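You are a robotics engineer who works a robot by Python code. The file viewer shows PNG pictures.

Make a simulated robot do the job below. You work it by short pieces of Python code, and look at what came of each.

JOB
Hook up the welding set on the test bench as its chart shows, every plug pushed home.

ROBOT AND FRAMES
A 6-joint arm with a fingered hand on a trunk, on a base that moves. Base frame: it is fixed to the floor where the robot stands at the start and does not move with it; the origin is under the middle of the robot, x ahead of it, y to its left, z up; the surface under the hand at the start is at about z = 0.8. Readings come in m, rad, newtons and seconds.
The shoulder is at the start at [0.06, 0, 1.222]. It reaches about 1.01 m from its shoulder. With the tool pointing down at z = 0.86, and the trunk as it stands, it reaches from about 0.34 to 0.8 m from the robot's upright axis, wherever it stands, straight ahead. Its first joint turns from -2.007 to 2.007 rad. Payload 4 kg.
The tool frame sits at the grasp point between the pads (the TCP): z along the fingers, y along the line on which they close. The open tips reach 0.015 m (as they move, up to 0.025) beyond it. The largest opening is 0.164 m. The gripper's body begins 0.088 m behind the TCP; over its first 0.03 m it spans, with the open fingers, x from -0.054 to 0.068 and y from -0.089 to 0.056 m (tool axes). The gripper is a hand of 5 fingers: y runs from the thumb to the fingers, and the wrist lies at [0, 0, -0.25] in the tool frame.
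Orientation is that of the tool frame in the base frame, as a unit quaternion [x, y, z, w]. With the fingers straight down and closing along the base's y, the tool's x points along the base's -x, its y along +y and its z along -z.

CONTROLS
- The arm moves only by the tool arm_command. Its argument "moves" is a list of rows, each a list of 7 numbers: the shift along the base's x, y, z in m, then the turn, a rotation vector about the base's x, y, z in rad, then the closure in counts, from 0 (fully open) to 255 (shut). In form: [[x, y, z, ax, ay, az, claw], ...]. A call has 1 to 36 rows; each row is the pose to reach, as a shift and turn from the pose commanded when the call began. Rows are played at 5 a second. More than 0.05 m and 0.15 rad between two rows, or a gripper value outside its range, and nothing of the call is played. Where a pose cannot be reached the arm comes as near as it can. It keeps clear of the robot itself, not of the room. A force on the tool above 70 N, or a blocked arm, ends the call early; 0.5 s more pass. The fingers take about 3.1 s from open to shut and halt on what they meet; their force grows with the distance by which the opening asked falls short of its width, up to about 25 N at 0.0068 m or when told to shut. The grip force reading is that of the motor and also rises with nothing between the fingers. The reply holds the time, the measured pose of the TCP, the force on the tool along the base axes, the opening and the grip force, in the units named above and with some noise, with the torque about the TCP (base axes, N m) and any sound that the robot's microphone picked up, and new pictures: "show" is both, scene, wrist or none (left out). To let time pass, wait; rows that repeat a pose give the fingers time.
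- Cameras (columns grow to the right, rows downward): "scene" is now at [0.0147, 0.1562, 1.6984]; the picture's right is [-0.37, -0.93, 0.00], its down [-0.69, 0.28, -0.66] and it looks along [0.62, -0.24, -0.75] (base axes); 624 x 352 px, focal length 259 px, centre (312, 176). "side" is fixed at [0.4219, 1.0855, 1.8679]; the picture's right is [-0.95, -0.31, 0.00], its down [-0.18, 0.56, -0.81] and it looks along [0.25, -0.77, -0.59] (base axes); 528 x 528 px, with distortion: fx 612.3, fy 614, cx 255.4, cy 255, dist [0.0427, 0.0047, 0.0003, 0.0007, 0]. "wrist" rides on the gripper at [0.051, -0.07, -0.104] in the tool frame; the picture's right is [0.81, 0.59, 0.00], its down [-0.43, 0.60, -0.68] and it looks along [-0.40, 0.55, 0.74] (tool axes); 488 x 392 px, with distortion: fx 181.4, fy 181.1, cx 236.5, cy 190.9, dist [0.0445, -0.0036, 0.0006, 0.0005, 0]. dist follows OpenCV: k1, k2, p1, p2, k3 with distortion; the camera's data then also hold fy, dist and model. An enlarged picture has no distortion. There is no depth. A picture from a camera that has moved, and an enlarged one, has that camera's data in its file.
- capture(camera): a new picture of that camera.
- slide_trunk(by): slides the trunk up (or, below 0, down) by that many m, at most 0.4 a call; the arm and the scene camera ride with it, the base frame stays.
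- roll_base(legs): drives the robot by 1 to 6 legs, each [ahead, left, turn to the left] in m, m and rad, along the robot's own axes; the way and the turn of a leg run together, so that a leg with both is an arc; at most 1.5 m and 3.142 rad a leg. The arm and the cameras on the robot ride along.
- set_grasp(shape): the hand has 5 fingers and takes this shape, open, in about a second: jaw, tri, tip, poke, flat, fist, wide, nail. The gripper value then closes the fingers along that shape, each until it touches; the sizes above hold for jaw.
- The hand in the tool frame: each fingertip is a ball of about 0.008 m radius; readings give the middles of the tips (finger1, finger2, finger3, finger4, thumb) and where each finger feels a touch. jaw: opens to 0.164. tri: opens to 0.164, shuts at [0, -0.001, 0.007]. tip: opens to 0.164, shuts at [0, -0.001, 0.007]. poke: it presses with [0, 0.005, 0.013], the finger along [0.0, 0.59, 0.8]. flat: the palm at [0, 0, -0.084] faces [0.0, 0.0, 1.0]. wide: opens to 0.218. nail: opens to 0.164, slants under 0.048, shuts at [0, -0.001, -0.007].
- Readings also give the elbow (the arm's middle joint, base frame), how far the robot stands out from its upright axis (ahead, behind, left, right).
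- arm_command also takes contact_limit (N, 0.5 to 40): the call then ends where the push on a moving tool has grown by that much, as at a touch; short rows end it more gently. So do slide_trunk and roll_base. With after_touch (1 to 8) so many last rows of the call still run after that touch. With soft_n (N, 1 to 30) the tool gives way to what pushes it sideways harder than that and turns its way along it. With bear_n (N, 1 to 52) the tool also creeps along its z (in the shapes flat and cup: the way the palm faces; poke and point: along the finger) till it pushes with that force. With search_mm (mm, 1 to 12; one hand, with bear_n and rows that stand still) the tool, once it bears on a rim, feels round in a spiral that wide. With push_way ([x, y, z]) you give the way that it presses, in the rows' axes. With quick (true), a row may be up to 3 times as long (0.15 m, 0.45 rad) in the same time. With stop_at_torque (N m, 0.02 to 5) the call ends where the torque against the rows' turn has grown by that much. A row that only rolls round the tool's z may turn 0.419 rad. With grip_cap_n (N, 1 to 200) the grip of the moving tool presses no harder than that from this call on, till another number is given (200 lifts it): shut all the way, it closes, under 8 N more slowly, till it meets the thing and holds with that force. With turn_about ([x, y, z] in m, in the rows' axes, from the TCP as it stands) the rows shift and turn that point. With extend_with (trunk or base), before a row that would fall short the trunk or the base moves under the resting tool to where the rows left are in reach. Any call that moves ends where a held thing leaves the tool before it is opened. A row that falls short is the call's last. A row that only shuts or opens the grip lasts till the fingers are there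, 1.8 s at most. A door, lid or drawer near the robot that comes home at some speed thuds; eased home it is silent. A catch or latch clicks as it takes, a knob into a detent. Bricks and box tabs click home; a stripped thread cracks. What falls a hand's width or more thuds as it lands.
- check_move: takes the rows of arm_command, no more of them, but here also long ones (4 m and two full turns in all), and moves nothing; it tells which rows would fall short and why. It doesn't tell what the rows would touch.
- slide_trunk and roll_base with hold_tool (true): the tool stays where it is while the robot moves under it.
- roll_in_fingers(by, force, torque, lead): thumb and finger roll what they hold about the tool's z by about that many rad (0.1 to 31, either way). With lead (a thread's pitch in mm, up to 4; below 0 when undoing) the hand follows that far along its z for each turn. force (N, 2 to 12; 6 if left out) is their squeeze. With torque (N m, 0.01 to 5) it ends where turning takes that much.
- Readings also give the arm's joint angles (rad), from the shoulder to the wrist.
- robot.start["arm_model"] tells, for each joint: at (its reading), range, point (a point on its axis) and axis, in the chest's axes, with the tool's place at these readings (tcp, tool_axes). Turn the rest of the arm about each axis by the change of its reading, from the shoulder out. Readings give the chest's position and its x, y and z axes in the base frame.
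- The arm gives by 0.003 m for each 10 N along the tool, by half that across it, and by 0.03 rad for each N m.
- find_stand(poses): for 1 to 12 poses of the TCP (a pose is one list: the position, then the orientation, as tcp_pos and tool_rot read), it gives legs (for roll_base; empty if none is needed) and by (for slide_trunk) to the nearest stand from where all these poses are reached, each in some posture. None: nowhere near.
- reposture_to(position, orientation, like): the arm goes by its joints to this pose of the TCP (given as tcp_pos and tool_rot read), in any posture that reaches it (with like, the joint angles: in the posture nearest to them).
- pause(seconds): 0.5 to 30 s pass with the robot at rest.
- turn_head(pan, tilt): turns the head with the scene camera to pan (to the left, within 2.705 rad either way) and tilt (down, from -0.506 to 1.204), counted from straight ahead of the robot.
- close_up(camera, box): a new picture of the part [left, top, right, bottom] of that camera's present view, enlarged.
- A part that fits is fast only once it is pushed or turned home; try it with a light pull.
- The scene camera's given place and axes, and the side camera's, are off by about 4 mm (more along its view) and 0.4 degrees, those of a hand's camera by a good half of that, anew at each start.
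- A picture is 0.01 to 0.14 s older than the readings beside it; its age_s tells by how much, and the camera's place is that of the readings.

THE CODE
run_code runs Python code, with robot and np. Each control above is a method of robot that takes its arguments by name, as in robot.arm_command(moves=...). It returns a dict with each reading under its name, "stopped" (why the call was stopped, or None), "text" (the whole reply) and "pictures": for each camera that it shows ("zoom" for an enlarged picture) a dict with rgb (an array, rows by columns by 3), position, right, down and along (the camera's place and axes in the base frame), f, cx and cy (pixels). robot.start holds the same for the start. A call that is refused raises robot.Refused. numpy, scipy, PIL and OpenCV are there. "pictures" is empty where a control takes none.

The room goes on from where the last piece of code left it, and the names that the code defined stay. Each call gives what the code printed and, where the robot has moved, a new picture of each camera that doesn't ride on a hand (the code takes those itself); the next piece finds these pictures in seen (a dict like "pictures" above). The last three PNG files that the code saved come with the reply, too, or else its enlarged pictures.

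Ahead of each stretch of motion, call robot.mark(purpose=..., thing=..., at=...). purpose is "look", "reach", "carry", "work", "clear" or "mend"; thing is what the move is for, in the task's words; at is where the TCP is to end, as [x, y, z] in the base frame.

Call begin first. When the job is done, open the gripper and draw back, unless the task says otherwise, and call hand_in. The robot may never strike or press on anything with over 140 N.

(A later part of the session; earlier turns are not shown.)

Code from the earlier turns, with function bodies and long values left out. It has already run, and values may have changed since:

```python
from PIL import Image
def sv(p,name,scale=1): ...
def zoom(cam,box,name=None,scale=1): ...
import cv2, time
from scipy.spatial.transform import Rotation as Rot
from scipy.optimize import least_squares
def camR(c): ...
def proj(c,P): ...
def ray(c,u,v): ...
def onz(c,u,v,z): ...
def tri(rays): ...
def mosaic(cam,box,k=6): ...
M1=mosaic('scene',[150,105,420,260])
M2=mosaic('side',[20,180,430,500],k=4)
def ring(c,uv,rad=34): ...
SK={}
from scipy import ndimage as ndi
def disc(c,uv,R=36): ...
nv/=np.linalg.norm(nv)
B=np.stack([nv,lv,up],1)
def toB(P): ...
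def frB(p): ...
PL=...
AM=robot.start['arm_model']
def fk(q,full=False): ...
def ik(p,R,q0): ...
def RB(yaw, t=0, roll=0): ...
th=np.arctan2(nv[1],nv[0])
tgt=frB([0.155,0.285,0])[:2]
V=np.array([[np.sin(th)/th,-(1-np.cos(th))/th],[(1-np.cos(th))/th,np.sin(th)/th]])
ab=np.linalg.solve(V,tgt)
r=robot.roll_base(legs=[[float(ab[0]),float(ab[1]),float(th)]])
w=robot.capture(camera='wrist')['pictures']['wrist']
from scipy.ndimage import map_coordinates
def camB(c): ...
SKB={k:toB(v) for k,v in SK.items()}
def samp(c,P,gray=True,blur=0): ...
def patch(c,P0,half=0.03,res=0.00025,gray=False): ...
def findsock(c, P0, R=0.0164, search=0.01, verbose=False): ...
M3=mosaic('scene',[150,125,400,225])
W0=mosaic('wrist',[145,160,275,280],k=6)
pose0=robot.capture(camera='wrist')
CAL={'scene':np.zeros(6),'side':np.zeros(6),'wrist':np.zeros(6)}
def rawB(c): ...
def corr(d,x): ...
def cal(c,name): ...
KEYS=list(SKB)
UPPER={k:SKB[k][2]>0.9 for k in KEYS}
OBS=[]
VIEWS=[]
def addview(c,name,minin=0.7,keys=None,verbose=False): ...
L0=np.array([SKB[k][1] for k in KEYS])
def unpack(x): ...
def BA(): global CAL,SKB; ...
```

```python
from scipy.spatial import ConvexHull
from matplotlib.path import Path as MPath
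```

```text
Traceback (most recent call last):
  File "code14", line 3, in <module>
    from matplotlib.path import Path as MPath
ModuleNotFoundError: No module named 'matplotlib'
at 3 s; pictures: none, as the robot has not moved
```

```python
from scipy.spatial import ConvexHull
TZ=0.8015
# size: Rb, Lb, Rp, Lp
SIZE={'weld':np.array([0.014,0.034,0.007,0.016]),'hose':np.array([0.0105,0.034,0.0038,0.016]),'data':np.array([0.011,0.034,0.0055,0.013])}
KIND={'brown':'weld','black':'weld','blue':'hose','red':'hose','green':'hose','white':'hose','yellow':'data','purple':'data','orange':'data','grey':'data'}
def kind(k): return KIND[k.rstrip('12')]
def axis(yaw,pit): return np.array([np.cos(pit)*np.cos(yaw),np.cos(pit)*np.sin(yaw),np.sin(pit)])
NPH=96; PH=np.linspace(0,2*np.pi,NPH,endpoint=False)
def plugpts(x,sz,part):
    # x: centre of the body's front face (3), yaw, pitch
    Rb,Lb,Rp,Lp=sz; a=axis(x[3],x[4]); u=np.array([-np.sin(x[3]),np.cos(x[3]),0]); v=np.cross(a,u)
    fb=0.002; fp=0.0015; an=np.radians([0,30,60,90])
    if part=='body': pr=[(-fb+fb*np.sin(t),Rb-fb+fb*np.cos(t)) for t in an]+[(-Lb+fb-fb*np.sin(t),Rb-fb+fb*np.cos(t)) for t in an]
    elif part=='pin': pr=[(Lp-fp+fp*np.sin(t),Rp-fp+fp*np.cos(t)) for t in an]+[(0,Rp)]
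    else: pr=[(-Lb,0.0068),(-Lb-0.02,0.006)]
    pr=np.array(pr); return (x[:3]+pr[:,0,None,None]*a+pr[:,1,None,None]*(np.cos(PH)[:,None]*u+np.sin(PH)[:,None]*v)).reshape(-1,3)
def contour(c,x,sz,part,step):
    uv=proj(c,plugpts(x,sz,part)); h=ConvexHull(uv).vertices; hv=uv[h]; seg=np.roll(hv,-1,0)-hv; ln=np.linalg.norm(seg,axis=1); cs=np.r_[0,np.cumsum(ln)]
    s=np.arange(0,cs[-1],step); i=np.searchsorted(cs,s,side='right')-1; w=(s-cs[i])/ln[i]
    p=hv[i]+seg[i]*w[:,None]; nn=np.stack([seg[i,1],-seg[i,0]],1)/ln[i,None]
    return p,nn,h[i],h[(i+1)%len(h)],w,hv
def inside(hv,p,m): 
    hv=hv.astype(np.float32); return np.array([cv2.pointPolygonTest(hv,(float(a),float(b)),True)>-m for a,b in p])
def prep(c):
    if 'lab' not in c:
        im=cv2.GaussianBlur(c['rgb'],(0,0),0.7); lab=cv2.cvtColor(im.astype(np.float32)/255,cv2.COLOR_RGB2LAB); c['lab']=lab
    return c['lab']
def fitplug(cams,x0,sz,free=(),table=False,rng=(0.004,0.003,0.002,0.0012,0.0008,0.0008),prior=None,ret=False):
    x=np.array(x0,float); sz=np.array(sz,float); free=list(free); xs=x.copy()
    for rg in rng:
        meas=[]
        for c in cams:
            lab=prep(c); dist=(x[:3]-c['position'])@camR(c)[2]; ppm=c['f']/dist
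            hs={p:contour(c,x,sz,p,max(1.5,0.0008*ppm)) for p in('body','pin','tail')}
            pinfront=(c['position']-x[:3])@axis(x[3],x[4])>0
            for part in('body','pin'):
                p,nn,i0,i1,w,hv=hs[part]
                if part=='body': keep=~inside(hs['pin'][5],p,0.0012*ppm)&~inside(hs['tail'][5],p,0.001*ppm)
                else: keep=~inside(hs['body'][5],p,0.001*ppm)
                keep&=(p[:,0]>3)&(p[:,1]>3)&(p[:,0]<lab.shape[1]-4)&(p[:,1]<lab.shape[0]-4)
                if 'mask' in c and keep.any():
                    pi=np.clip(np.round(p).astype(int),0,[lab.shape[1]-1,lab.shape[0]-1]); keep&=~c['mask'][pi[:,1],pi[:,0]]
                if keep.sum()<3: continue
                p,nn,i0,i1,w=p[keep],nn[keep],i0[keep],i1[keep],w[keep]
                R=max(rg*ppm,2.0); ts=np.linspace(-R,R,41); d=max(0.8,0.00025*ppm)
                def S(t):
                    q=p[:,None]+nn[:,None]*t[None,:,None]; return np.stack([map_coordinates(lab[...,j],[q[...,1],q[...,0]],order=1,mode='nearest') for j in range(3)],-1)
                g=np.linalg.norm((S(ts+d)-S(ts-d))*[0.6,1,1],axis=-1)
                sc=g*np.exp(-0.5*(ts/R)**2*1.5); j=sc.argmax(1); j=np.clip(j,1,39); ar=np.arange(len(p))
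                for _ in range(3):
                    j=np.clip(j+np.where(g[ar,j+1]>g[ar,j],1,np.where(g[ar,j-1]>g[ar,j],-1,0)),1,39)
                st=g[ar,j]; wt=np.clip(st/6,0,1)*(st>1.5)*(j>1)*(j<39)
                sig=max(0.00015*ppm,0.45)
                meas.append((c,part,p+nn*ts[j][:,None],nn,i0,i1,w,wt/sig,ppm))
        def f(y):
            s2=sz.copy(); s2[free]=y[5:]; res=[]; P={p:plugpts(y[:5],s2,p) for p in('body','pin')}
            for c,part,q,nn,i0,i1,w,wt,ppm in meas:
                m=proj(c,P[part][i0]*(1-w[:,None])+P[part][i1]*w[:,None]); res.append(((m-q)*nn).sum(1)*wt)
            return np.concatenate(res)
        def fr(y):
            r=f(y); k=max(1.0,rg/0.001); r=np.sign(r)*k*np.sqrt(np.log1p((r/k)**2))
            ex=[(y[:5]-xs)/(np.array([.01,.01,.01,.3,.3]) if prior is None else prior)]
            if table: ex.append([(y[2]-TZ-sz[0])/0.0001,y[4]/0.003])
            return np.r_[r,np.concatenate(ex)]
        so=least_squares(fr,np.r_[x,sz[free]],x_scale=np.r_[[.001]*3,.03,.03,[.001]*len(free)],max_nfev=12); x=so.x[:5]; sz[free]=so.x[5:]
    r=f(so.x); sd=np.sqrt(np.diag(np.linalg.inv(so.jac.T@so.jac)))
    info=dict(inl=float((np.abs(r[r!=0])<1.5).mean()),n=int((r!=0).sum()),sd=sd,meas=meas)
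    return x,sz,info
def overlay(c,xs,szs,crop=None,scale=1,extra=None):
    im=c['rgb'].copy()
    if scale!=1: im=cv2.resize(im,None,fx=scale,fy=scale,interpolation=cv2.INTER_CUBIC)
    for x,sz in zip(xs,szs):
        for part in('body','pin'):
            p=contour(c,x,sz,part,4/scale)[0]
            for a in (p+0.5)*scale-0.5: cv2.circle(im,(int(round(a[0]*16)),int(round(a[1]*16))),10,(0,255,255),-1,cv2.LINE_AA,4)
    if extra is not None:
        for a in (proj(c,extra)+0.5)*scale-0.5: cv2.circle(im,(int(round(a[0])),int(round(a[1]))),2,(255,0,255),-1)
    if crop:
        u,v=((proj(c,xs[0][:3]-axis(*xs[0][3:])*0.008)[0])*scale).astype(int); im=np.pad(im,((crop,crop),(crop,crop),(0,0)))[v:v+2*crop,u:u+2*crop]
    return im
M4=mosaic('side',[100,245,420,495],k=6)
M5=mosaic('scene',[140,170,430,305],k=6)
W1=mosaic('wrist',[190,60,335,245],k=6)
cs=[cal(M1,'scene'),cal(M4,'side'),cal(M5,'scene'),cal(W1,'wrist')]
c1,c2=cal(M1,'scene'),cal(M2,'side')
PLUG={}
for k,(a,b,c,d) in PL.items():
    T,_=tri([ray(c1,*a),ray(c2,*c)]); Rr,_=tri([ray(c1,*b),ray(c2,*d)]); dd=T-Rr; yaw=np.arctan2(dd[1],dd[0]); sz=SIZE[kind(k)]
    x0=np.r_[(T+Rr)/2+axis(yaw,0)*(sz[1]-sz[3])/2,yaw,0]
    x,s2,inf=fitplug(cs,x0,sz,free=(0,1,2,3),rng=(0.003,0.002,0.0015,0.001,0.001)); PLUG[k]=(x,s2)
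    print(k,x[:3],np.round(np.degrees(x[3:]),1),np.round(s2*1000,2),'tz %.4f'%(x[2]-s2[0]-np.sin(x[4])*0.017),round(inf['inl'],2),inf['n'])
Image.fromarray(overlay(cs[3],[v[0] for v in PLUG.values()],[v[1] for v in PLUG.values()],scale=1.5)).save('a.png')
```

```text
yellow1 [0.7646 0.5442 0.8113] [-105.1   -0.4] [ 9.38 34.54  4.95 11.72] tz 0.8020 0.98 385
yellow2 [0.7164 0.5574 0.8113] [-105.3   -0.1] [ 9.39 34.43  4.95 11.73] tz 0.8019 0.97 389
green1 [0.6878 0.7703 0.8111] [78.5  1.2] [ 8.84 34.38  1.11 13.63] tz 0.8019 0.9 404
green2 [0.6395 0.7811 0.8106] [77.3 -0.1] [ 8.85 34.52  3.47 13.43] tz 0.8018 0.94 415
blue1 [0.852  0.4616 0.8146] [2.8 6.4] [ 8.85 34.6   3.41 13.65] tz 0.8039 0.99 373
blue2 [0.844  0.4117 0.811 ] [-25.5  -0. ] [ 8.88 34.43  3.41 13.66] tz 0.8021 0.99 364
purple1 [0.8513 0.2797 0.8115] [-43.3   0.2] [ 9.29 34.45  4.78 11.74] tz 0.8022 0.98 367
purple2 [0.8161 0.2445 0.8114] [-42.8  -0. ] [ 9.28 34.58  4.85 11.71] tz 0.8022 0.98 366
white1 [0.7379 0.2268 0.811 ] [-36.6  -0.1] [ 8.97 34.54  3.32 13.74] tz 0.8021 0.99 395
white2 [0.7072 0.1991 0.8111] [-40.8  -1.3] [ 8.98 34.5   3.29 13.71] tz 0.8025 0.97 400
black1 [0.8438 0.1666 0.8149] [ 5.3 -0.1] [12.71 34.68  6.3  16.55] tz 0.8022 1.0 440
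black2 [0.849  0.1165 0.8148] [ 5.8 -0.1] [12.74 34.61  6.33 16.64] tz 0.8021 1.0 361
orange1 [0.5343 0.586  0.8112] [108.4  -0.8] [ 9.34 34.26  4.99 11.73] tz 0.8021 0.94 437
orange2 [0.4991 0.558  0.8112] [113.5  -1.3] [ 9.36 34.13  4.97 11.44] tz 0.8022 0.94 448
red1 [0.481  0.3141 0.8111] [124.5  -0.4] [ 8.77 34.43  3.28 13.66] tz 0.8024 0.97 454
red2 [0.4412 0.2834 0.8111] [125.2  -0.1] [ 8.79 34.53  3.34 13.46] tz 0.8024 0.96 468
brown1 [0.5665 0.0589 0.8149] [140.6  -0.3] [12.72 34.24  6.26 16.72] tz 0.8023 0.98 537
brown2 [0.5353 0.0225 0.8149] [139.9  -0.3] [12.73 34.33  6.29 16.68] tz 0.8022 0.98 544
grey1 [ 0.5655 -0.1753  0.8101] [-156.6   -0.1] [10.92 34.47  6.5  11.48] tz 0.7992 0.93 321
grey2 [ 0.5861 -0.2213  0.81  ] [-155.4    0.2] [10.87 34.35  6.32 11.59] tz 0.7991 0.91 282
at 3 s; pictures: a.png
```

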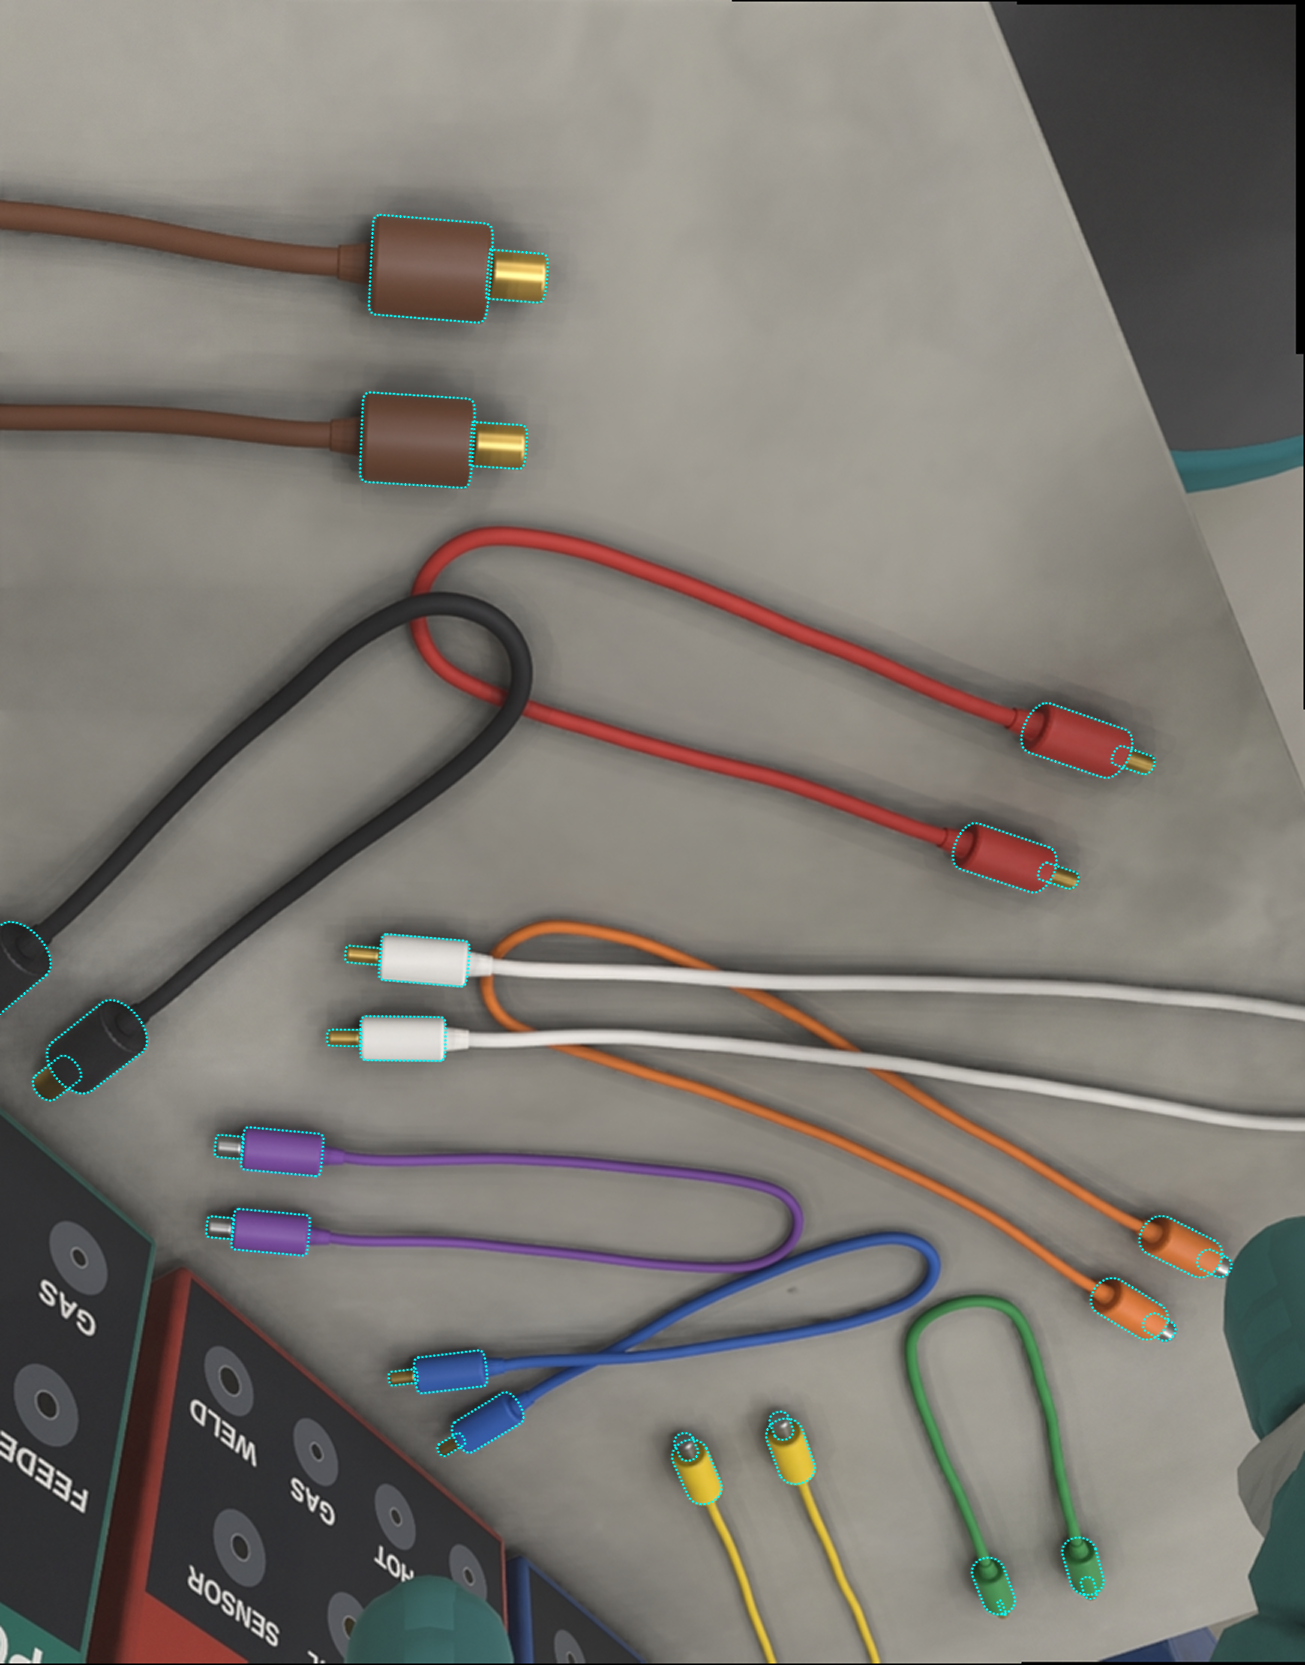

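```python
TZ=0.802
SIZE={'weld':np.array([0.01275,0.0345,0.0063,0.0167]),'hose':np.array([0.00885,0.0345,0.0034,0.0137]),'data':np.array([0.00935,0.0344,0.00495,0.0117])}
from scipy.interpolate import CubicSpline, PchipInterpolator
w0=robot.start['pictures']['wrist']; Rt0=np.array(AM['tool_axes']).T; ch=np.array(robot.start['chest axes']).T
Rt0=ch@Rt0; U_,_,V_=np.linalg.svd(Rt0); Rt0=U_@V_
RCT=camR(w0)@Rt0     # rows: camera axes in the tool frame
PCT=np.array([0.0505,-0.0698,-0.1044])
print(RCT,Rt0.T@(w0['position']-np.array(robot.start['tcp_pos'])))
def toolfrom(raw):
    R=camR(raw).T@RCT; return np.array(raw['position'])-R@PCT,R
def toolnow():
    w=robot.capture(camera='wrist')['pictures']['wrist']; return toolfrom(rawB(w))
ST={'claw':0}
ST['p'],ST['R']=toolnow(); print(ST['p'],toB(r['tcp_pos']),ST['R'])
LOG=[]
def ypr(R):
    e=Rot.from_matrix(R@RB(0).T).as_euler('ZXY',degrees=True); return np.array([e[0],-e[2],e[1]])  # yaw,t,roll
def brief(r):
    ex=[l for l in r['text'].split('\n') if l.split(':')[0] not in('time','tcp_pos','tool_rot','wrist_force','wrist_torque','width','finger_force','shape','fingertips','joint angles','elbow','trunk travel left (down, up)','robot x, y, heading','stands out','chest position','chest axes','head pan, tilt')]
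    Rm=B.T@Rot.from_quat(r['tool_rot']).as_matrix()
    print('t',r['time'],'p',toB(r['tcp_pos']),'ytr',np.round(ypr(Rm),1),'F',np.round(toB(r['wrist_force']),1),'w',r['width'],'g',r['finger_force'],'|',' ; '.join(ex))
def rows_from(poses):
    p0,R0=ST['p'],ST['R']; rows=[]
    for p,R,c in poses:
        rows.append([float(v) for v in np.r_[frB(p-p0),frB(Rot.from_matrix(R@R0.T).as_rotvec())]]+[int(round(c))])
    return rows
def send(poses,quiet=False,sync=False,**kw):
    r=robot.arm_command(moves=rows_from(poses),**kw); LOG.append(r)
    ST['p'],ST['R'],ST['claw']=np.array(poses[-1][0],float),poses[-1][1],poses[-1][2]
    if r['stopped'] or sync: ST['p'],ST['R']=toolnow()
    if not quiet: brief(r)
    return r
def plan(wps,v=0.04,w=0.13,ease=2.0,claw=None,clawspan=(0,1)):
    # wps: list of (pos, (yaw,t,roll)); smooth path from the commanded pose; yaw is taken literally (unwrapped)
    e0=ypr(ST['R']); e0[0]+=360*np.round((ST.get('yaw',e0[0])-e0[0])/360)
    X=np.array([np.r_[ST['p'],e0]]+[np.r_[p,e] for p,e in wps])
    def cost(D): return np.maximum(np.linalg.norm(D[:,:3],axis=1)/v,np.radians(np.linalg.norm(D[:,3:],axis=1))/w)
    s=np.r_[0,np.cumsum(np.maximum(cost(np.diff(X,axis=0)),1e-3))]
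    f=PchipInterpolator(s,X,axis=0); ss=np.linspace(0,s[-1],600); Y=f(ss); L=np.r_[0,np.cumsum(cost(np.diff(Y,axis=0)))]
    n=max(2,int(np.ceil(L[-1]+ease))); tt=np.linspace(0,n,n*20+1); vel=np.minimum(1,np.minimum(tt,n-tt)/max(ease,1e-3)+0.0); 
    u=np.r_[0,np.cumsum((vel[1:]+vel[:-1])/2)]; u=u/u[-1]*L[-1]; u=u[20::20]
    Zs=f(np.interp(u,L,ss)); c0=ST['claw']; c1=c0 if claw is None else claw; out=[]
    for i,z in enumerate(Zs):
        a=np.clip(((i+1)/n-clawspan[0])/(clawspan[1]-clawspan[0]),0,1); out.append((z[:3],RB(*z[3:]),c0+(c1-c0)*a))
    return out,X[-1,3]
def go(wps,check=True,hold=0,kw={},**k):
    poses,yaw=plan(wps,**k); poses+= [poses[-1]]*hold
    assert len(poses)<=36,len(poses)
    if check:
        t=robot.check_move(moves=rows_from(poses))['text']
        if 'short' in t and 'no row' not in t.lower(): print(t); return None
    r=send(poses,**kw); ST['yaw']=yaw; return r
def clawfor(rr): return 255*(1-2*(rr-0.008)/0.164)
def grasp_pose(x,sz,delta,t,back=0.010,h=None,roll=0):
    a=axis(x[3],x[4]); Q=x[:3]-a*(sz[1]-back)
    if h is not None: Q[2]=TZ+h
    e=(np.degrees(x[3])+delta,t,roll); R=RB(*e); rc=(sz[0]+0.008)/np.cos(np.radians(delta))/0.5878
    return Q-R@np.array([0,0.809*rc,0.007]),e,rc
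x,sz=PLUG['brown1'][0],SIZE['weld']
pg,eg,rc=grasp_pose(x,sz,-9,3,h=0.0125); print(pg,eg,rc)
poses,_=plan([(pg+[0,0,0.045],eg)],claw=clawfor(0.041),clawspan=(0,0.8)); print(len(poses))
print(robot.check_move(moves=rows_from(poses+[(pg,RB(*eg),150)]))['text'])
```

```text
[[ 0.809   0.5878 -0.    ]
 [-0.4324  0.5952 -0.6773]
 [-0.3981  0.548   0.7357]] [ 0.0498 -0.0702 -0.1045]
[ 0.5232 -0.0237  1.2408] [ 0.5241 -0.0233  1.2412] [[-1.     -0.0014 -0.0001]
 [-0.0014  1.     -0.001 ]
 [ 0.0001 -0.001  -1.    ]]
[0.6049 0.0215 0.82  ] (np.float64(131.57443007398368), 3, 0) 0.0357411557674397
12
every row is in reach
fingertips at the last pose, as now bent (base frame): [[0.475, -0.28, 0.83], [0.494, -0.156, 0.818], [0.594, -0.121, 0.818], [0.686, -0.205, 0.83], [0.598, -0.292, 0.809]]
at 3 s; pictures: scene, side
```

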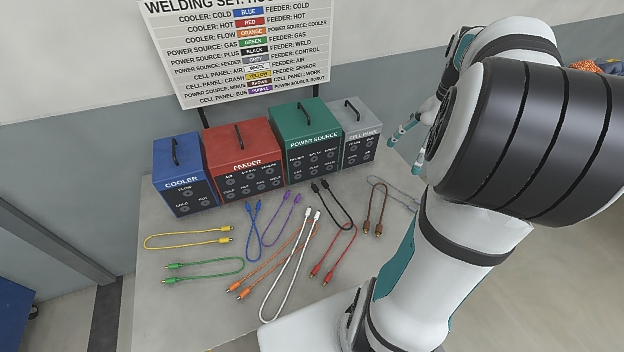

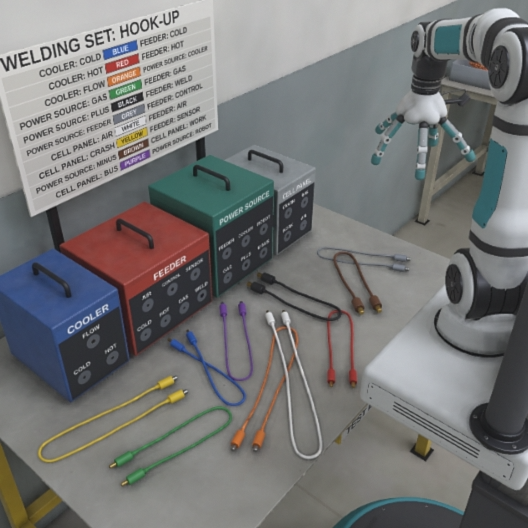

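```python
def go(wps,check=False,hold=0,kw={},**k):
    poses,yaw=plan(wps,**k); poses+= [poses[-1]]*hold
    assert len(poses)<=36,len(poses)
    if check:
        t=robot.check_move(moves=rows_from(poses))['text']
        if not t.startswith('every row is in reach'): print(t); return None
    r=send(poses,**kw); ST['yaw']=yaw; return r
def mark(purpose,thing,p): robot.mark(purpose=purpose,thing=thing,at=[float(v) for v in frB(p)])
mark('reach','brown lead, first plug',pg)
r=go([(pg+[0,0,0.045],eg)],claw=clawfor(0.041),clawspan=(0,0.8),hold=1)
print(r['fingertips'],r['joint angles'],r['chest position'])
p,R=toolnow(); print(p,ypr(R),ST['p'])
w=robot.capture(camera='wrist')['pictures']['wrist']; sv(w,'a.png',2)
u=proj(rawB(seen['side']) if 'side' in seen else rawB(robot.start['pictures']['side']),p+[0,0,0.04])[0]
H1=zoom('side',[float(u[0]-65),float(u[1]-65),float(u[0]+65),float(u[1]+65)],'b.png',2)
```

```text
t 7.1 p [0.6044 0.023  0.8674] ytr [131.6   3.1   0.3] F [ 0.   0.2 -0.4] w 0.0669 g 0.1 | joints allow a turn about the tool's z of: [5.934, 0.0]
[[0.1109, -0.0359, -0.0087], [0.0232, 0.0325, 0.0044], [-0.0239, 0.0321, 0.0027], [-0.1122, -0.0365, -0.0097], [0.0003, -0.0405, 0.0037]] [0.599, 0.73, 0.0, 1.932, 0.017, 0.532, -2.908] [0.2494, 0.208, 1.2208]
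[0.6055 0.0224 0.8675] [131.4435   3.1009   0.3661] [0.6049 0.0215 0.865 ]
at 7 s; pictures: scene, side, a.png, b.png
```

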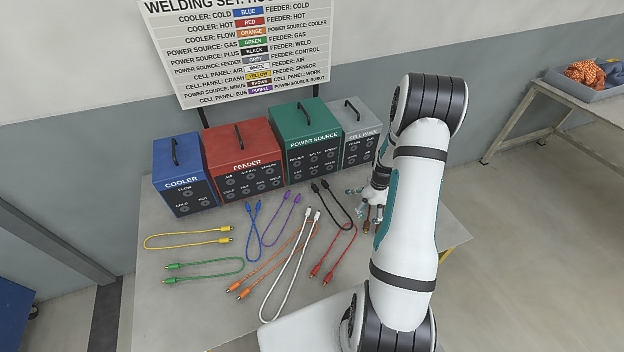

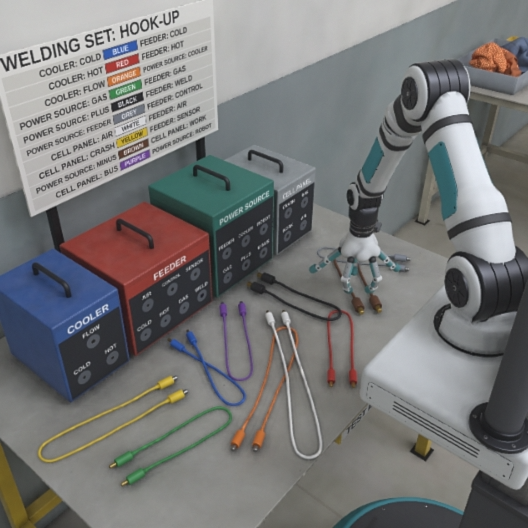

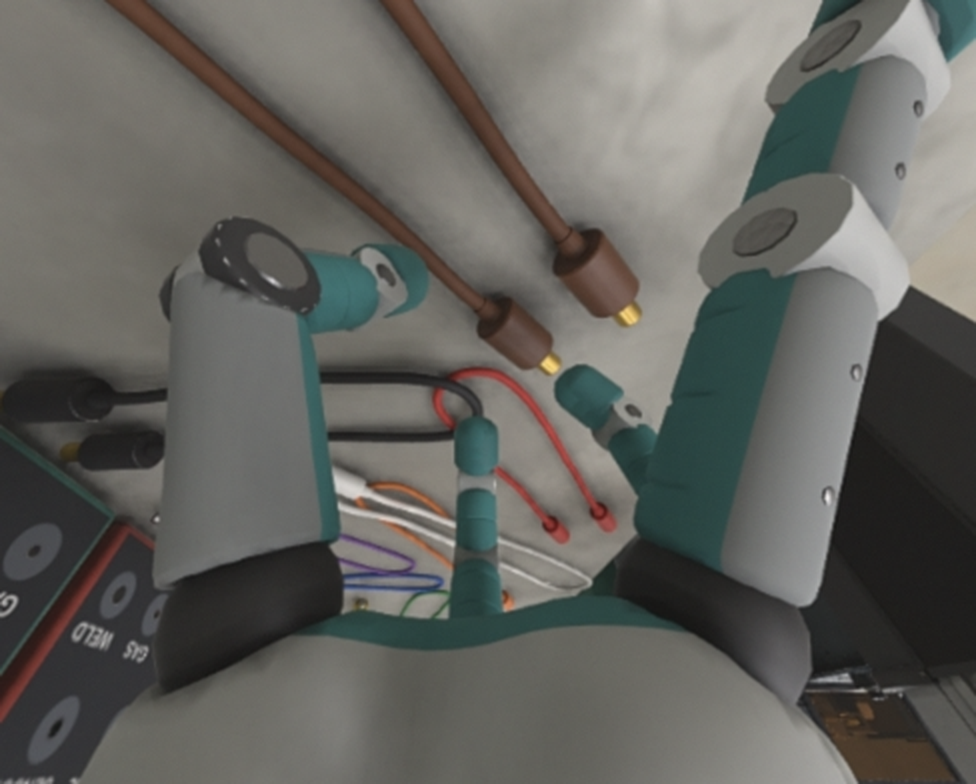

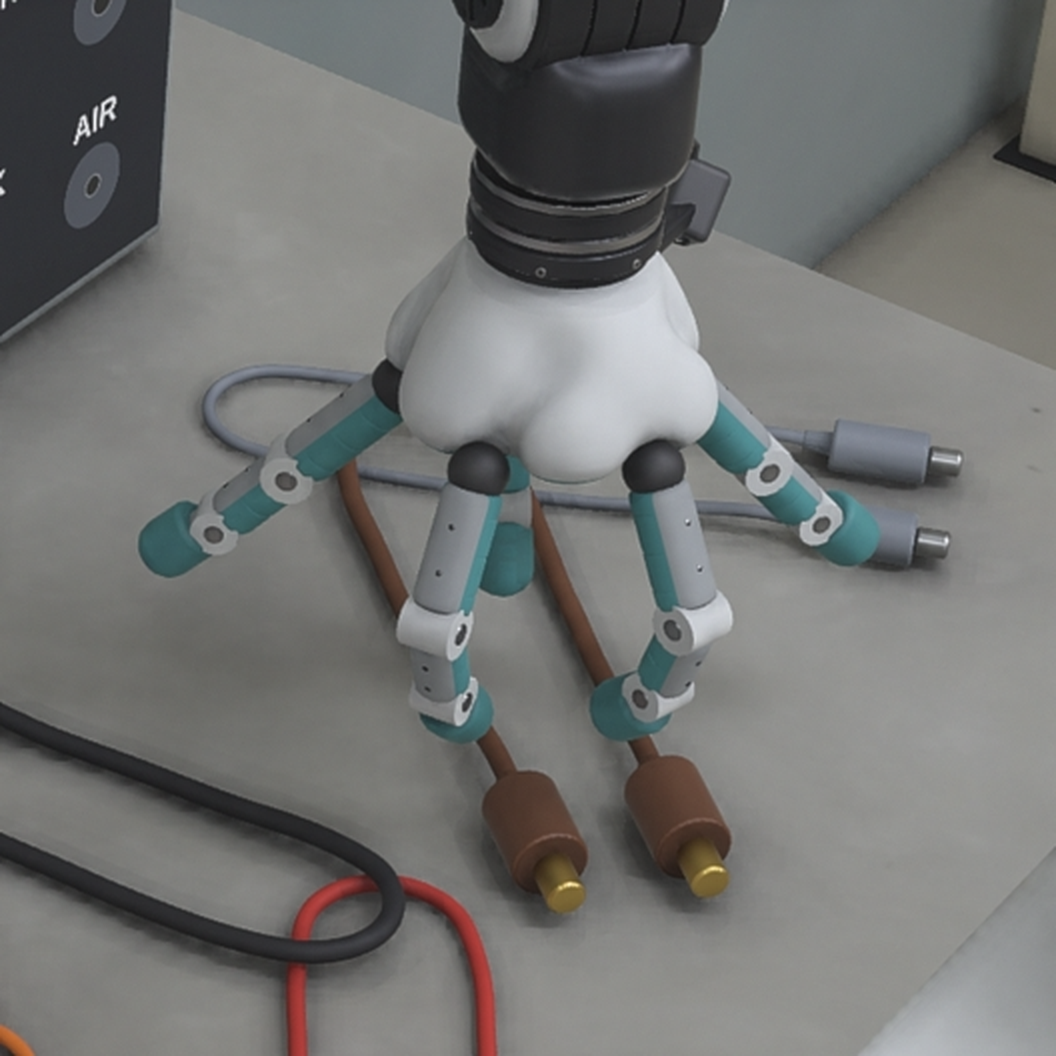

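```python
def wz(P,half=0.045,cam='wrist',base=None,k=None):
    # enlarged picture round the bench point P
    b=rawB(base or robot.capture(camera=cam)['pictures'][cam]); u=proj(b,P)[0]; d=(P-b['position'])@camR(b)[2]
    W,H={'scene':(624,352),'side':(528,528),'wrist':(488,392)}[cam]
    hh=max(half*b['f']/d,H/12); ww=hh*W/H
    x0=float(np.clip(u[0]-ww,0,W-2*ww)); y0=float(np.clip(u[1]-hh,0,H-2*hh))
    return cal(zoom(cam,[x0,y0,float(x0+2*ww),float(y0+2*hh)]),cam)
Wm=mosaic('wrist',[0,240,95,392],k=4); print(addview(Wm,'wrist',verbose=True))
Wb=wz((PLUG['brown1'][0][:3]+PLUG['brown2'][0][:3])/2+[0.006,-0.005,0],0.04)
for k in('brown1','brown2'):
    x,s2,inf=fitplug([Wb],PLUG[k][0],SIZE['weld']); print(k,(x-PLUG[k][0])[:3]*1000,np.degrees(x-PLUG[k][0])[3:],inf['inl'],inf['sd'])
    x,s2,inf=fitplug([Wb],PLUG[k][0],SIZE['weld'],table=True); print(k,(x-PLUG[k][0])[:3]*1000,np.degrees(x-PLUG[k][0])[3:],inf['inl'],inf['sd'])
Image.fromarray(overlay(Wb,[x],[SIZE['weld']],scale=2)).save('a.png')
print('cam in tool',R.T@(rawB(w)['position']-toB(r['tcp_pos'])))
r=robot.set_grasp(shape='tri'); brief(r); ST['claw']=0; print(r['fingertips'])
p,R=toolnow(); print(p,ypr(R),'cam in tool',R.T@(p+R@PCT-toB(r['tcp_pos'])))
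```

```text
F.SENSOR [ 0.   -2.61 -0.93] 1.0
F.WELD [ 0.   -2.37 -0.6 ] 1.0
P.GAS [ 0.   -1.8  -0.53] 1.0
3
brown1 [ 0.8225 -1.0676  0.7838] [-0.4545 -0.5341] 0.9863945578231292 [0.0001 0.0001 0.0001 0.0019 0.0038]
brown1 [ 0.5666 -0.4588  0.0483] [-0.0807  0.1492] 0.9795918367346939 [0.     0.0001 0.0001 0.0015 0.0024]
brown2 [ 0.9298 -0.8189  0.9487] [-0.2099 -0.2773] 1.0 [0.0001 0.0001 0.0001 0.0012 0.0039]
brown2 [ 0.4267 -0.3089  0.1175] [-0.1226  0.2523] 0.9694656488549618 [0.0001 0.0001 0.0001 0.0012 0.0024]
cam in tool [ 0.0501 -0.071  -0.1046]
t 8.0 p [0.6047 0.0228 0.8674] ytr [131.6   3.1   0.3] F [-0.6  0.3 -0.3] w 0.1563 g 0.1 | 
[[0.1109, -0.0359, -0.0087], [0.052, 0.072, 0.0071], [-0.0515, 0.0719, 0.0075], [-0.1122, -0.0365, -0.0097], [0.0002, -0.0888, 0.0071]]
[0.6056 0.0223 0.8675] [131.4435   3.1009   0.3661] cam in tool [ 0.0502 -0.0709 -0.1046]
at 8 s; pictures: scene, side, a.png
```

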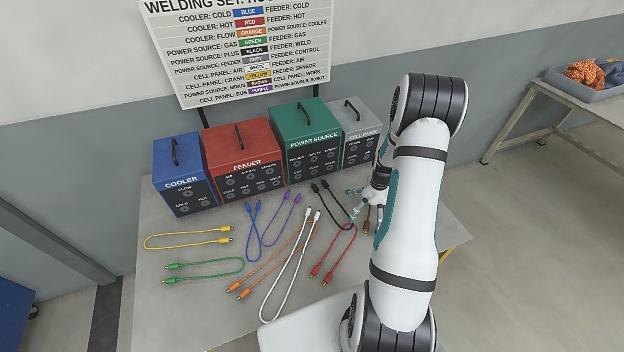

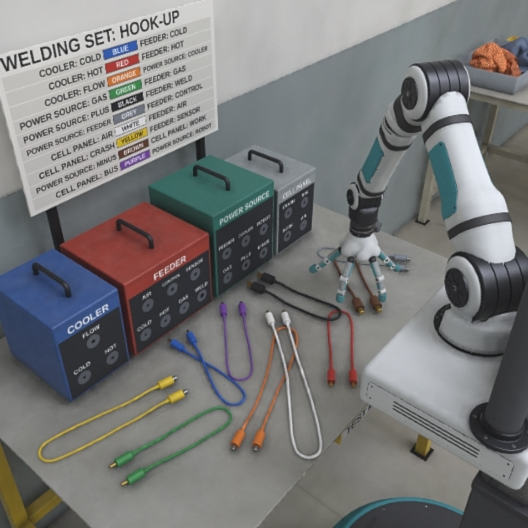

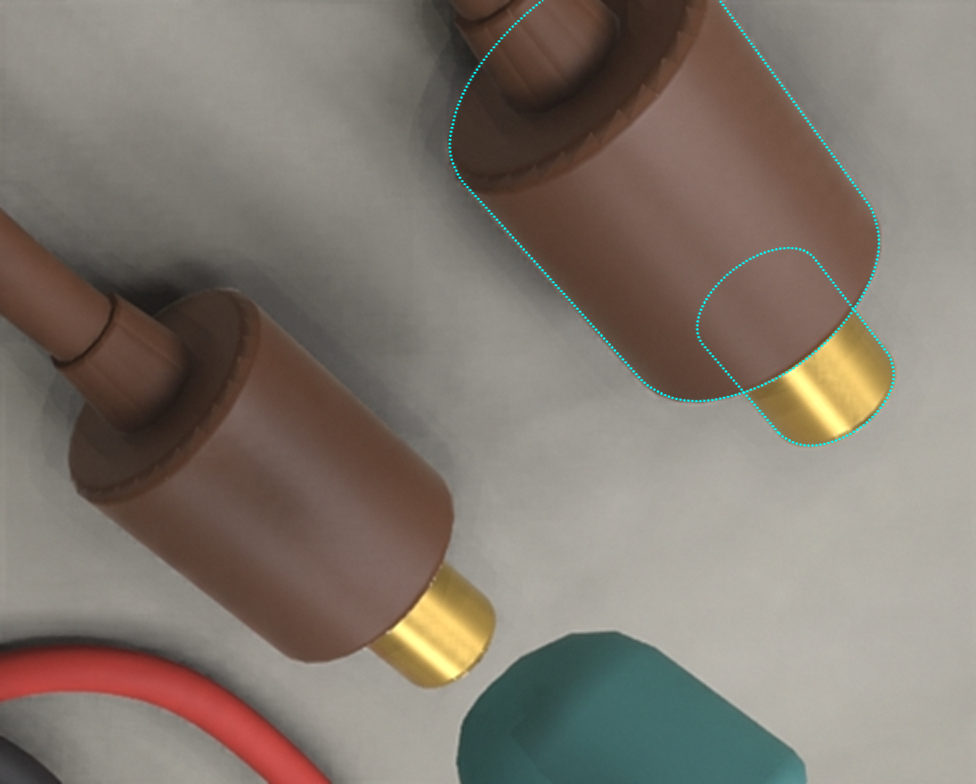

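```python
def sync():
    ST['p'],ST['R']=toolnow()
def tipsB(r):
    return ST['p']+np.array(r['fingertips'])@ST['R'].T
sync()
x,_,_=fitplug([Wb],PLUG['brown1'][0],SIZE['weld'],table=True); sz=SIZE['weld']
pg,eg,rc=grasp_pose(x,sz,-9,3,h=0.0135)
mark('reach','brown lead, first plug',pg)
p0=ST['p'].copy(); Rg=RB(*eg); c=clawfor(0.041)
poses=[]
for i in range(10): 
    a=(i+1)/10; poses.append((p0+(pg+[0,0,0.028]-p0)*a,Rg,min(c,c*(i+1)/8)))
for h in (0.023,0.018,0.013,0.008,0.004,0.001,0): poses.append((pg+[0,0,h],Rg,c))
r=send(poses,contact_limit=5,sync=True); print(r['fingertips']); print(ST['p'],pg); print(tipsB(r))
w=robot.capture(camera='wrist')['pictures']['wrist']; sv(w,'a.png',2)
Sd=wz(ST['p']+[0,0,0.03],0.10,'side'); sv(Sd,'b.png',2)
```

```text
t 11.8 p [0.6051 0.0189 0.8186] ytr [131.6   3.   -0.3] F [-0.4  0.   0.3] w 0.0658 g 0.1 | joints allow a turn about the tool's z of: [5.934, 0.0]
[[0.1109, -0.0359, -0.0087], [0.0229, 0.0327, 0.0056], [-0.0242, 0.0323, 0.006], [-0.1127, -0.0364, -0.0108], [-0.0001, -0.041, 0.0068]]
[0.6057 0.0185 0.8187] [0.6054 0.021  0.821 ]
[[ 0.5468 -0.0823  0.8248]
 [ 0.5667  0.028   0.8147]
 [ 0.6022  0.059   0.8146]
 [ 0.7144  0.0657  0.8283]
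 [ 0.6328 -0.0117  0.8098]]
at 12 s; pictures: scene, side, a.png, b.png
```

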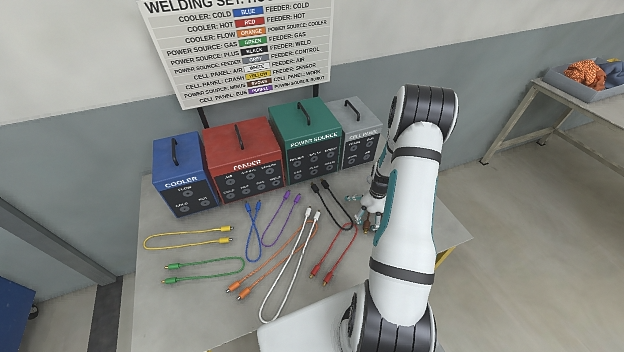

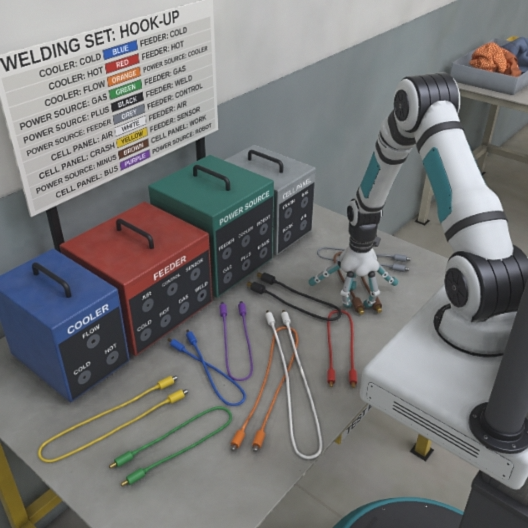

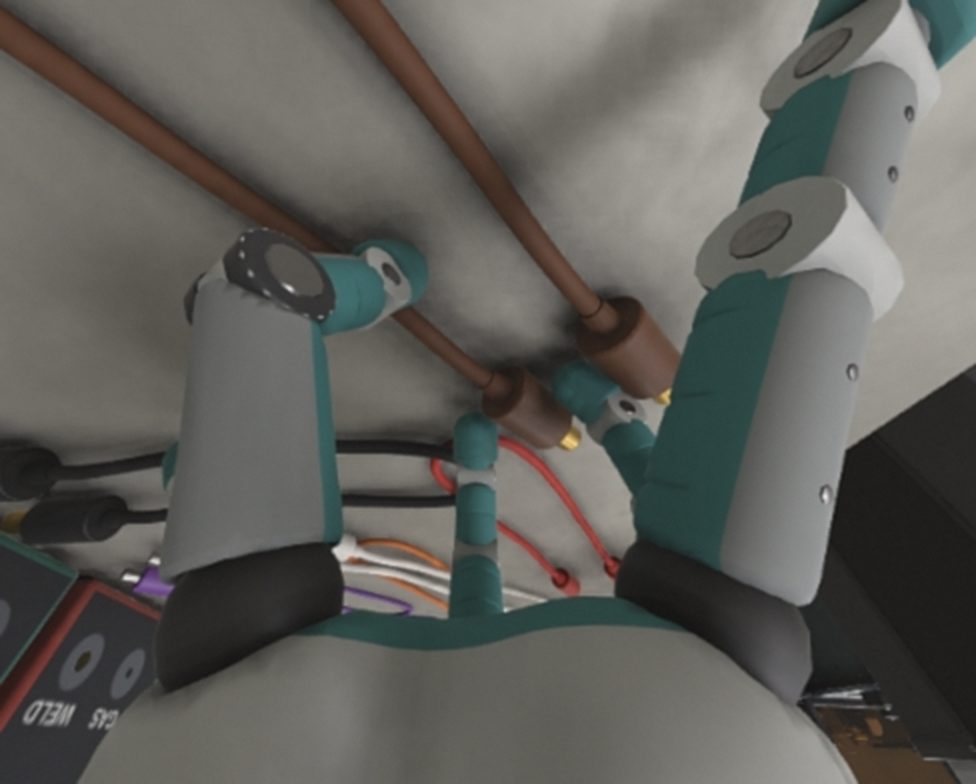

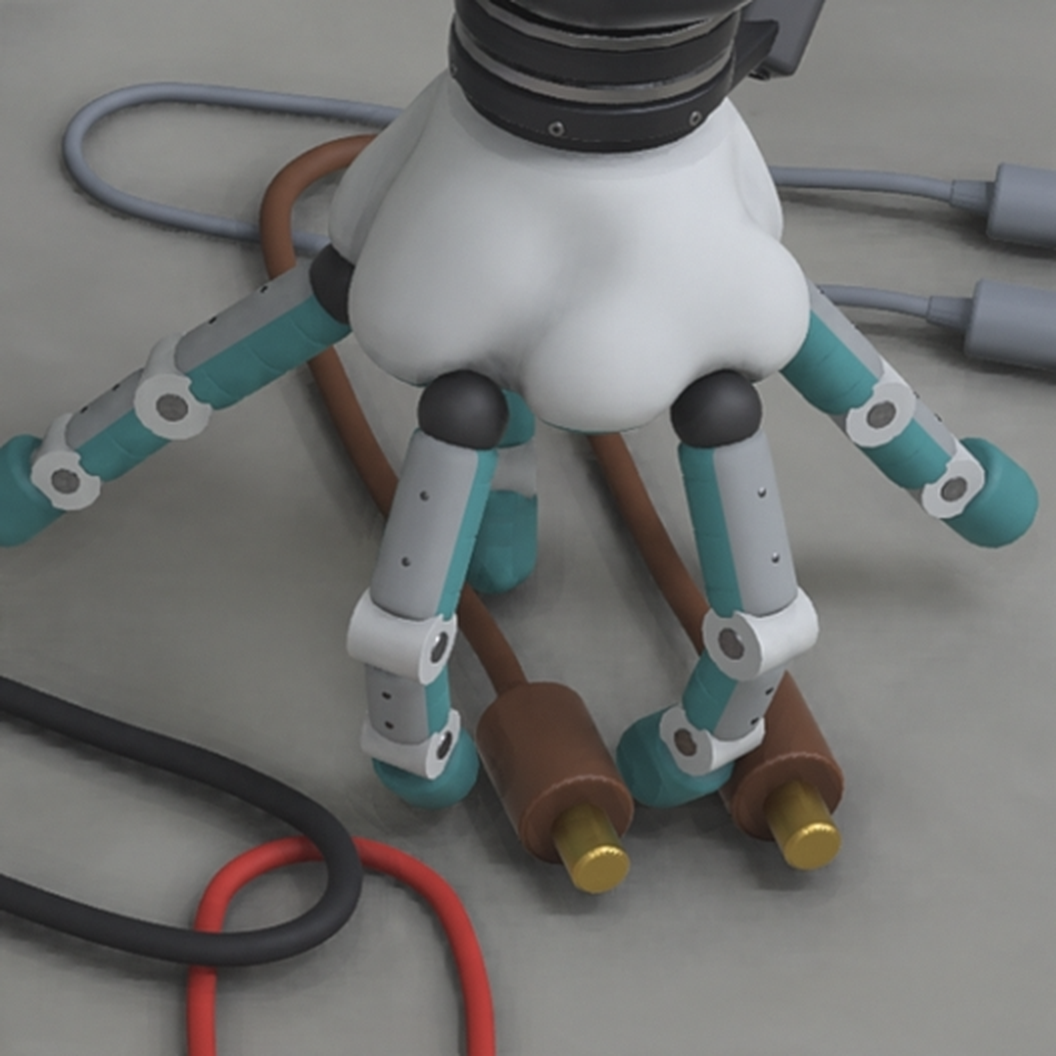

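```python
wc=cal(w,'wrist'); p,R=toolnow()
def toT(P): return (np.asarray(P)-p)@R
def onfinger(c,uv,az,off):
    o,d=ray(c,*uv); o=toT(o); d=d@R; e=np.array([np.cos(az),np.sin(az),0]); m=np.array([-np.sin(az),np.cos(az),0])
    s=np.sign(o@m); t=(s*off-o@m)/(d@m); P=o+t*d; return np.round([P@e*1000,P[2]*1000],1)
az={'f1':np.radians(-18),'f2':np.radians(54),'f3':np.radians(126),'f4':np.radians(198),'th':np.radians(270)}
for nm,c,uv,f,off in [('th PIP',wc,(140,135),'th',0.010),('th DIP',wc,(196,136),'th',0.008),('f2 DIP',wc,(314,203),'f2',0.008),('f1 PIP',wc,(380,117),'f1',0.0095),('f1 DIP',wc,(412,23),'f1',0.008),
   ('f2 PIP',Sd,(365,322),'f2',0.0095),('f2 DIP',Sd,(343,371),'f2',0.008),('f2 base',Sd,(358,204),'f2',0.0),('f4 PIP',Sd,(86,204),'f4',0.0095),('f4 DIP',Sd,(33,241),'f4',0.008),('f4 base',Sd,(175,141),'f4',0.0),('f1 PIP',Sd,(441,206),'f1',0.0095),('f1 DIP',Sd,(476,245),'f1',0.008)]:
    print(nm,onfinger(c,uv,az[f],off))
Wb=wz(PLUG['brown1'][0][:3]+[0.008,-0.006,0],0.03)
x,s2,inf=fitplug([Wb],x,SIZE['weld']); print(x,inf['inl'],toT(x[:3]),axis(*x[3:])@R)
Image.fromarray(overlay(Wb,[x],[SIZE['weld']],scale=2,extra=tipsB(r)[1:3])).save('a.png')
```

```text
th PIP [ 67.4 -50.3]
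th DIP [ 48.4 -16.6]
f2 DIP [ 55.2 -13.3]
f1 PIP [ 76.4 -54.5]
f1 DIP [ 98.9 -27.7]
f2 PIP [ 64.7 -42.7]
f2 DIP [55.  -9.8]
f2 base [ 44.8 -89.2]
f4 PIP [ 82.5 -54.1]
f4 DIP [105.3 -28.3]
f4 base [ 47.2 -88.5]
f1 PIP [ 77.4 -52.2]
f1 DIP [ 99.6 -24.9]
[ 0.5671  0.0572  0.8156  2.4434 -0.0141] 0.9393939393939394 [0.0032 0.0543 0.006 ] [0.1461 0.9871 0.0648]
at 12 s; pictures: a.png
```

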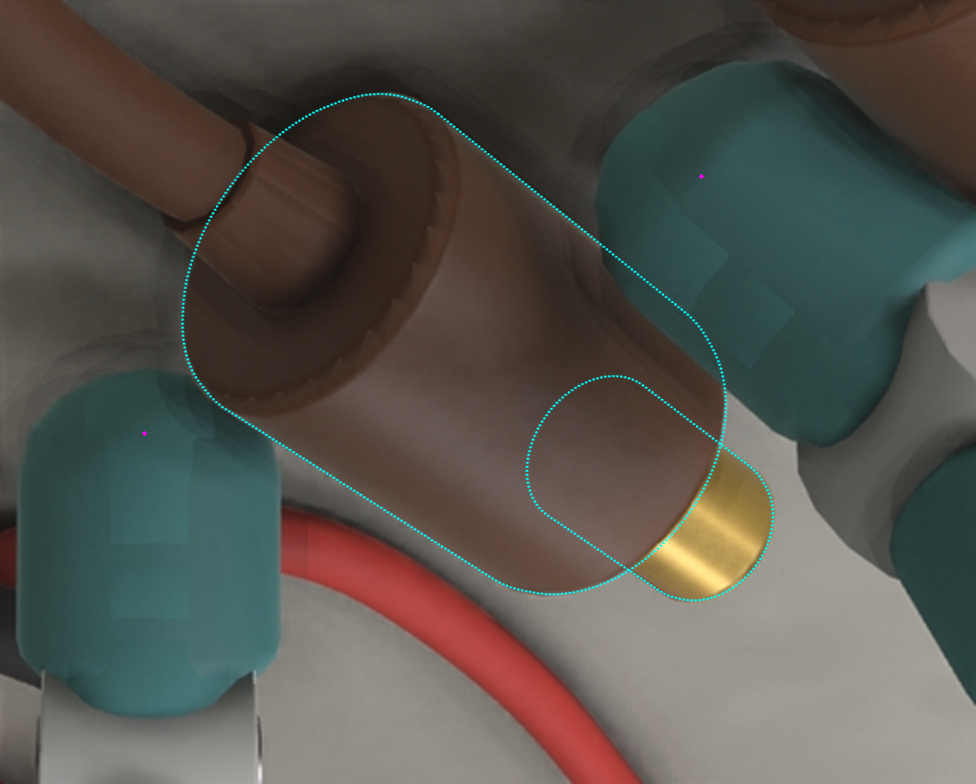

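```python
ST['p'],ST['R']=np.array([0.6047,0.0202,0.8185]),RB(*eg)
c0=ST['claw']; c1=clawfor(0.031)
r=send([(ST['p'],ST['R'],c) for c in (c0+(c1-c0)*0.5,c1,c1,c1)]); print(r['text'])
p,R=toolnow()
Wb=wz(PLUG['brown1'][0][:3]+[0.008,-0.006,0],0.035)
x,s2,inf=fitplug([Wb],x,SIZE['weld']); print(x,inf['inl'],toT(x[:3]),axis(*x[3:])@R)
Image.fromarray(overlay(Wb,[x],[SIZE['weld']],scale=2,extra=p+np.array(r['fingertips'])[1:3]@R.T)).save('a.png')
```

```text
t 14.1 p [0.6051 0.0188 0.8189] ytr [131.6   3.   -0.3] F [-0.   0.1 -0.6] w 0.0479 g 0.0 | mean force: [-0.05, -0.04, 0.24] ; touch: [-, [0.0141, 0.032, 0.008], [-0.0134, 0.0274, 0.0082], -, -] ; joints allow a turn about the tool's z of: [5.934, 0.0]
time: 14.1
tcp_pos: [0.5678, -0.2101, 0.8189]
tool_rot: [-0.169, 0.985, 0.026, -0.002]
wrist_force: [0.0, 0.1, -0.6]
mean force: [-0.05, -0.04, 0.24]
wrist_torque: [-0.02, -0.02, -0.02]
width: 0.0479
finger_force: 0.0
shape: tri
fingertips: [[0.1139, -0.0375, -0.0114], [0.0202, 0.0309, 0.0086], [-0.0193, 0.0294, 0.0085], [-0.1127, -0.0364, -0.0108], [-0.0001, -0.0314, 0.0066]]
touch: [-, [0.0141, 0.032, 0.008], [-0.0134, 0.0274, 0.0082], -, -]
joint angles: [0.609, 0.848, 0.0, 1.883, 0.042, 0.457, -2.941]
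elbow: [0.4611, -0.0603, 1.4258]
joints allow a turn about the tool's z of: [5.934, 0.0]
trunk travel left (down, up): [-0.75, 0.24]
robot x, y, heading: [0.2455, 0.2095, -0.381]
stands out: [0.576, 0.314, 0.312, 0.39]
chest position: [0.2495, 0.2079, 1.2208]
chest axes: [[0.9273, -0.3743, -0.0014], [0.3743, 0.9273, 0.0004], [0.0012, -0.0009, 1.0]]
head pan, tilt: [-0.377, 0.843]
[ 0.5665  0.0568  0.8154  2.4608 -0.0136] 0.9809523809523809 [0.004  0.0544 0.0064] [0.1635 0.9845 0.064 ]
at 14 s; pictures: scene, side, a.png
```

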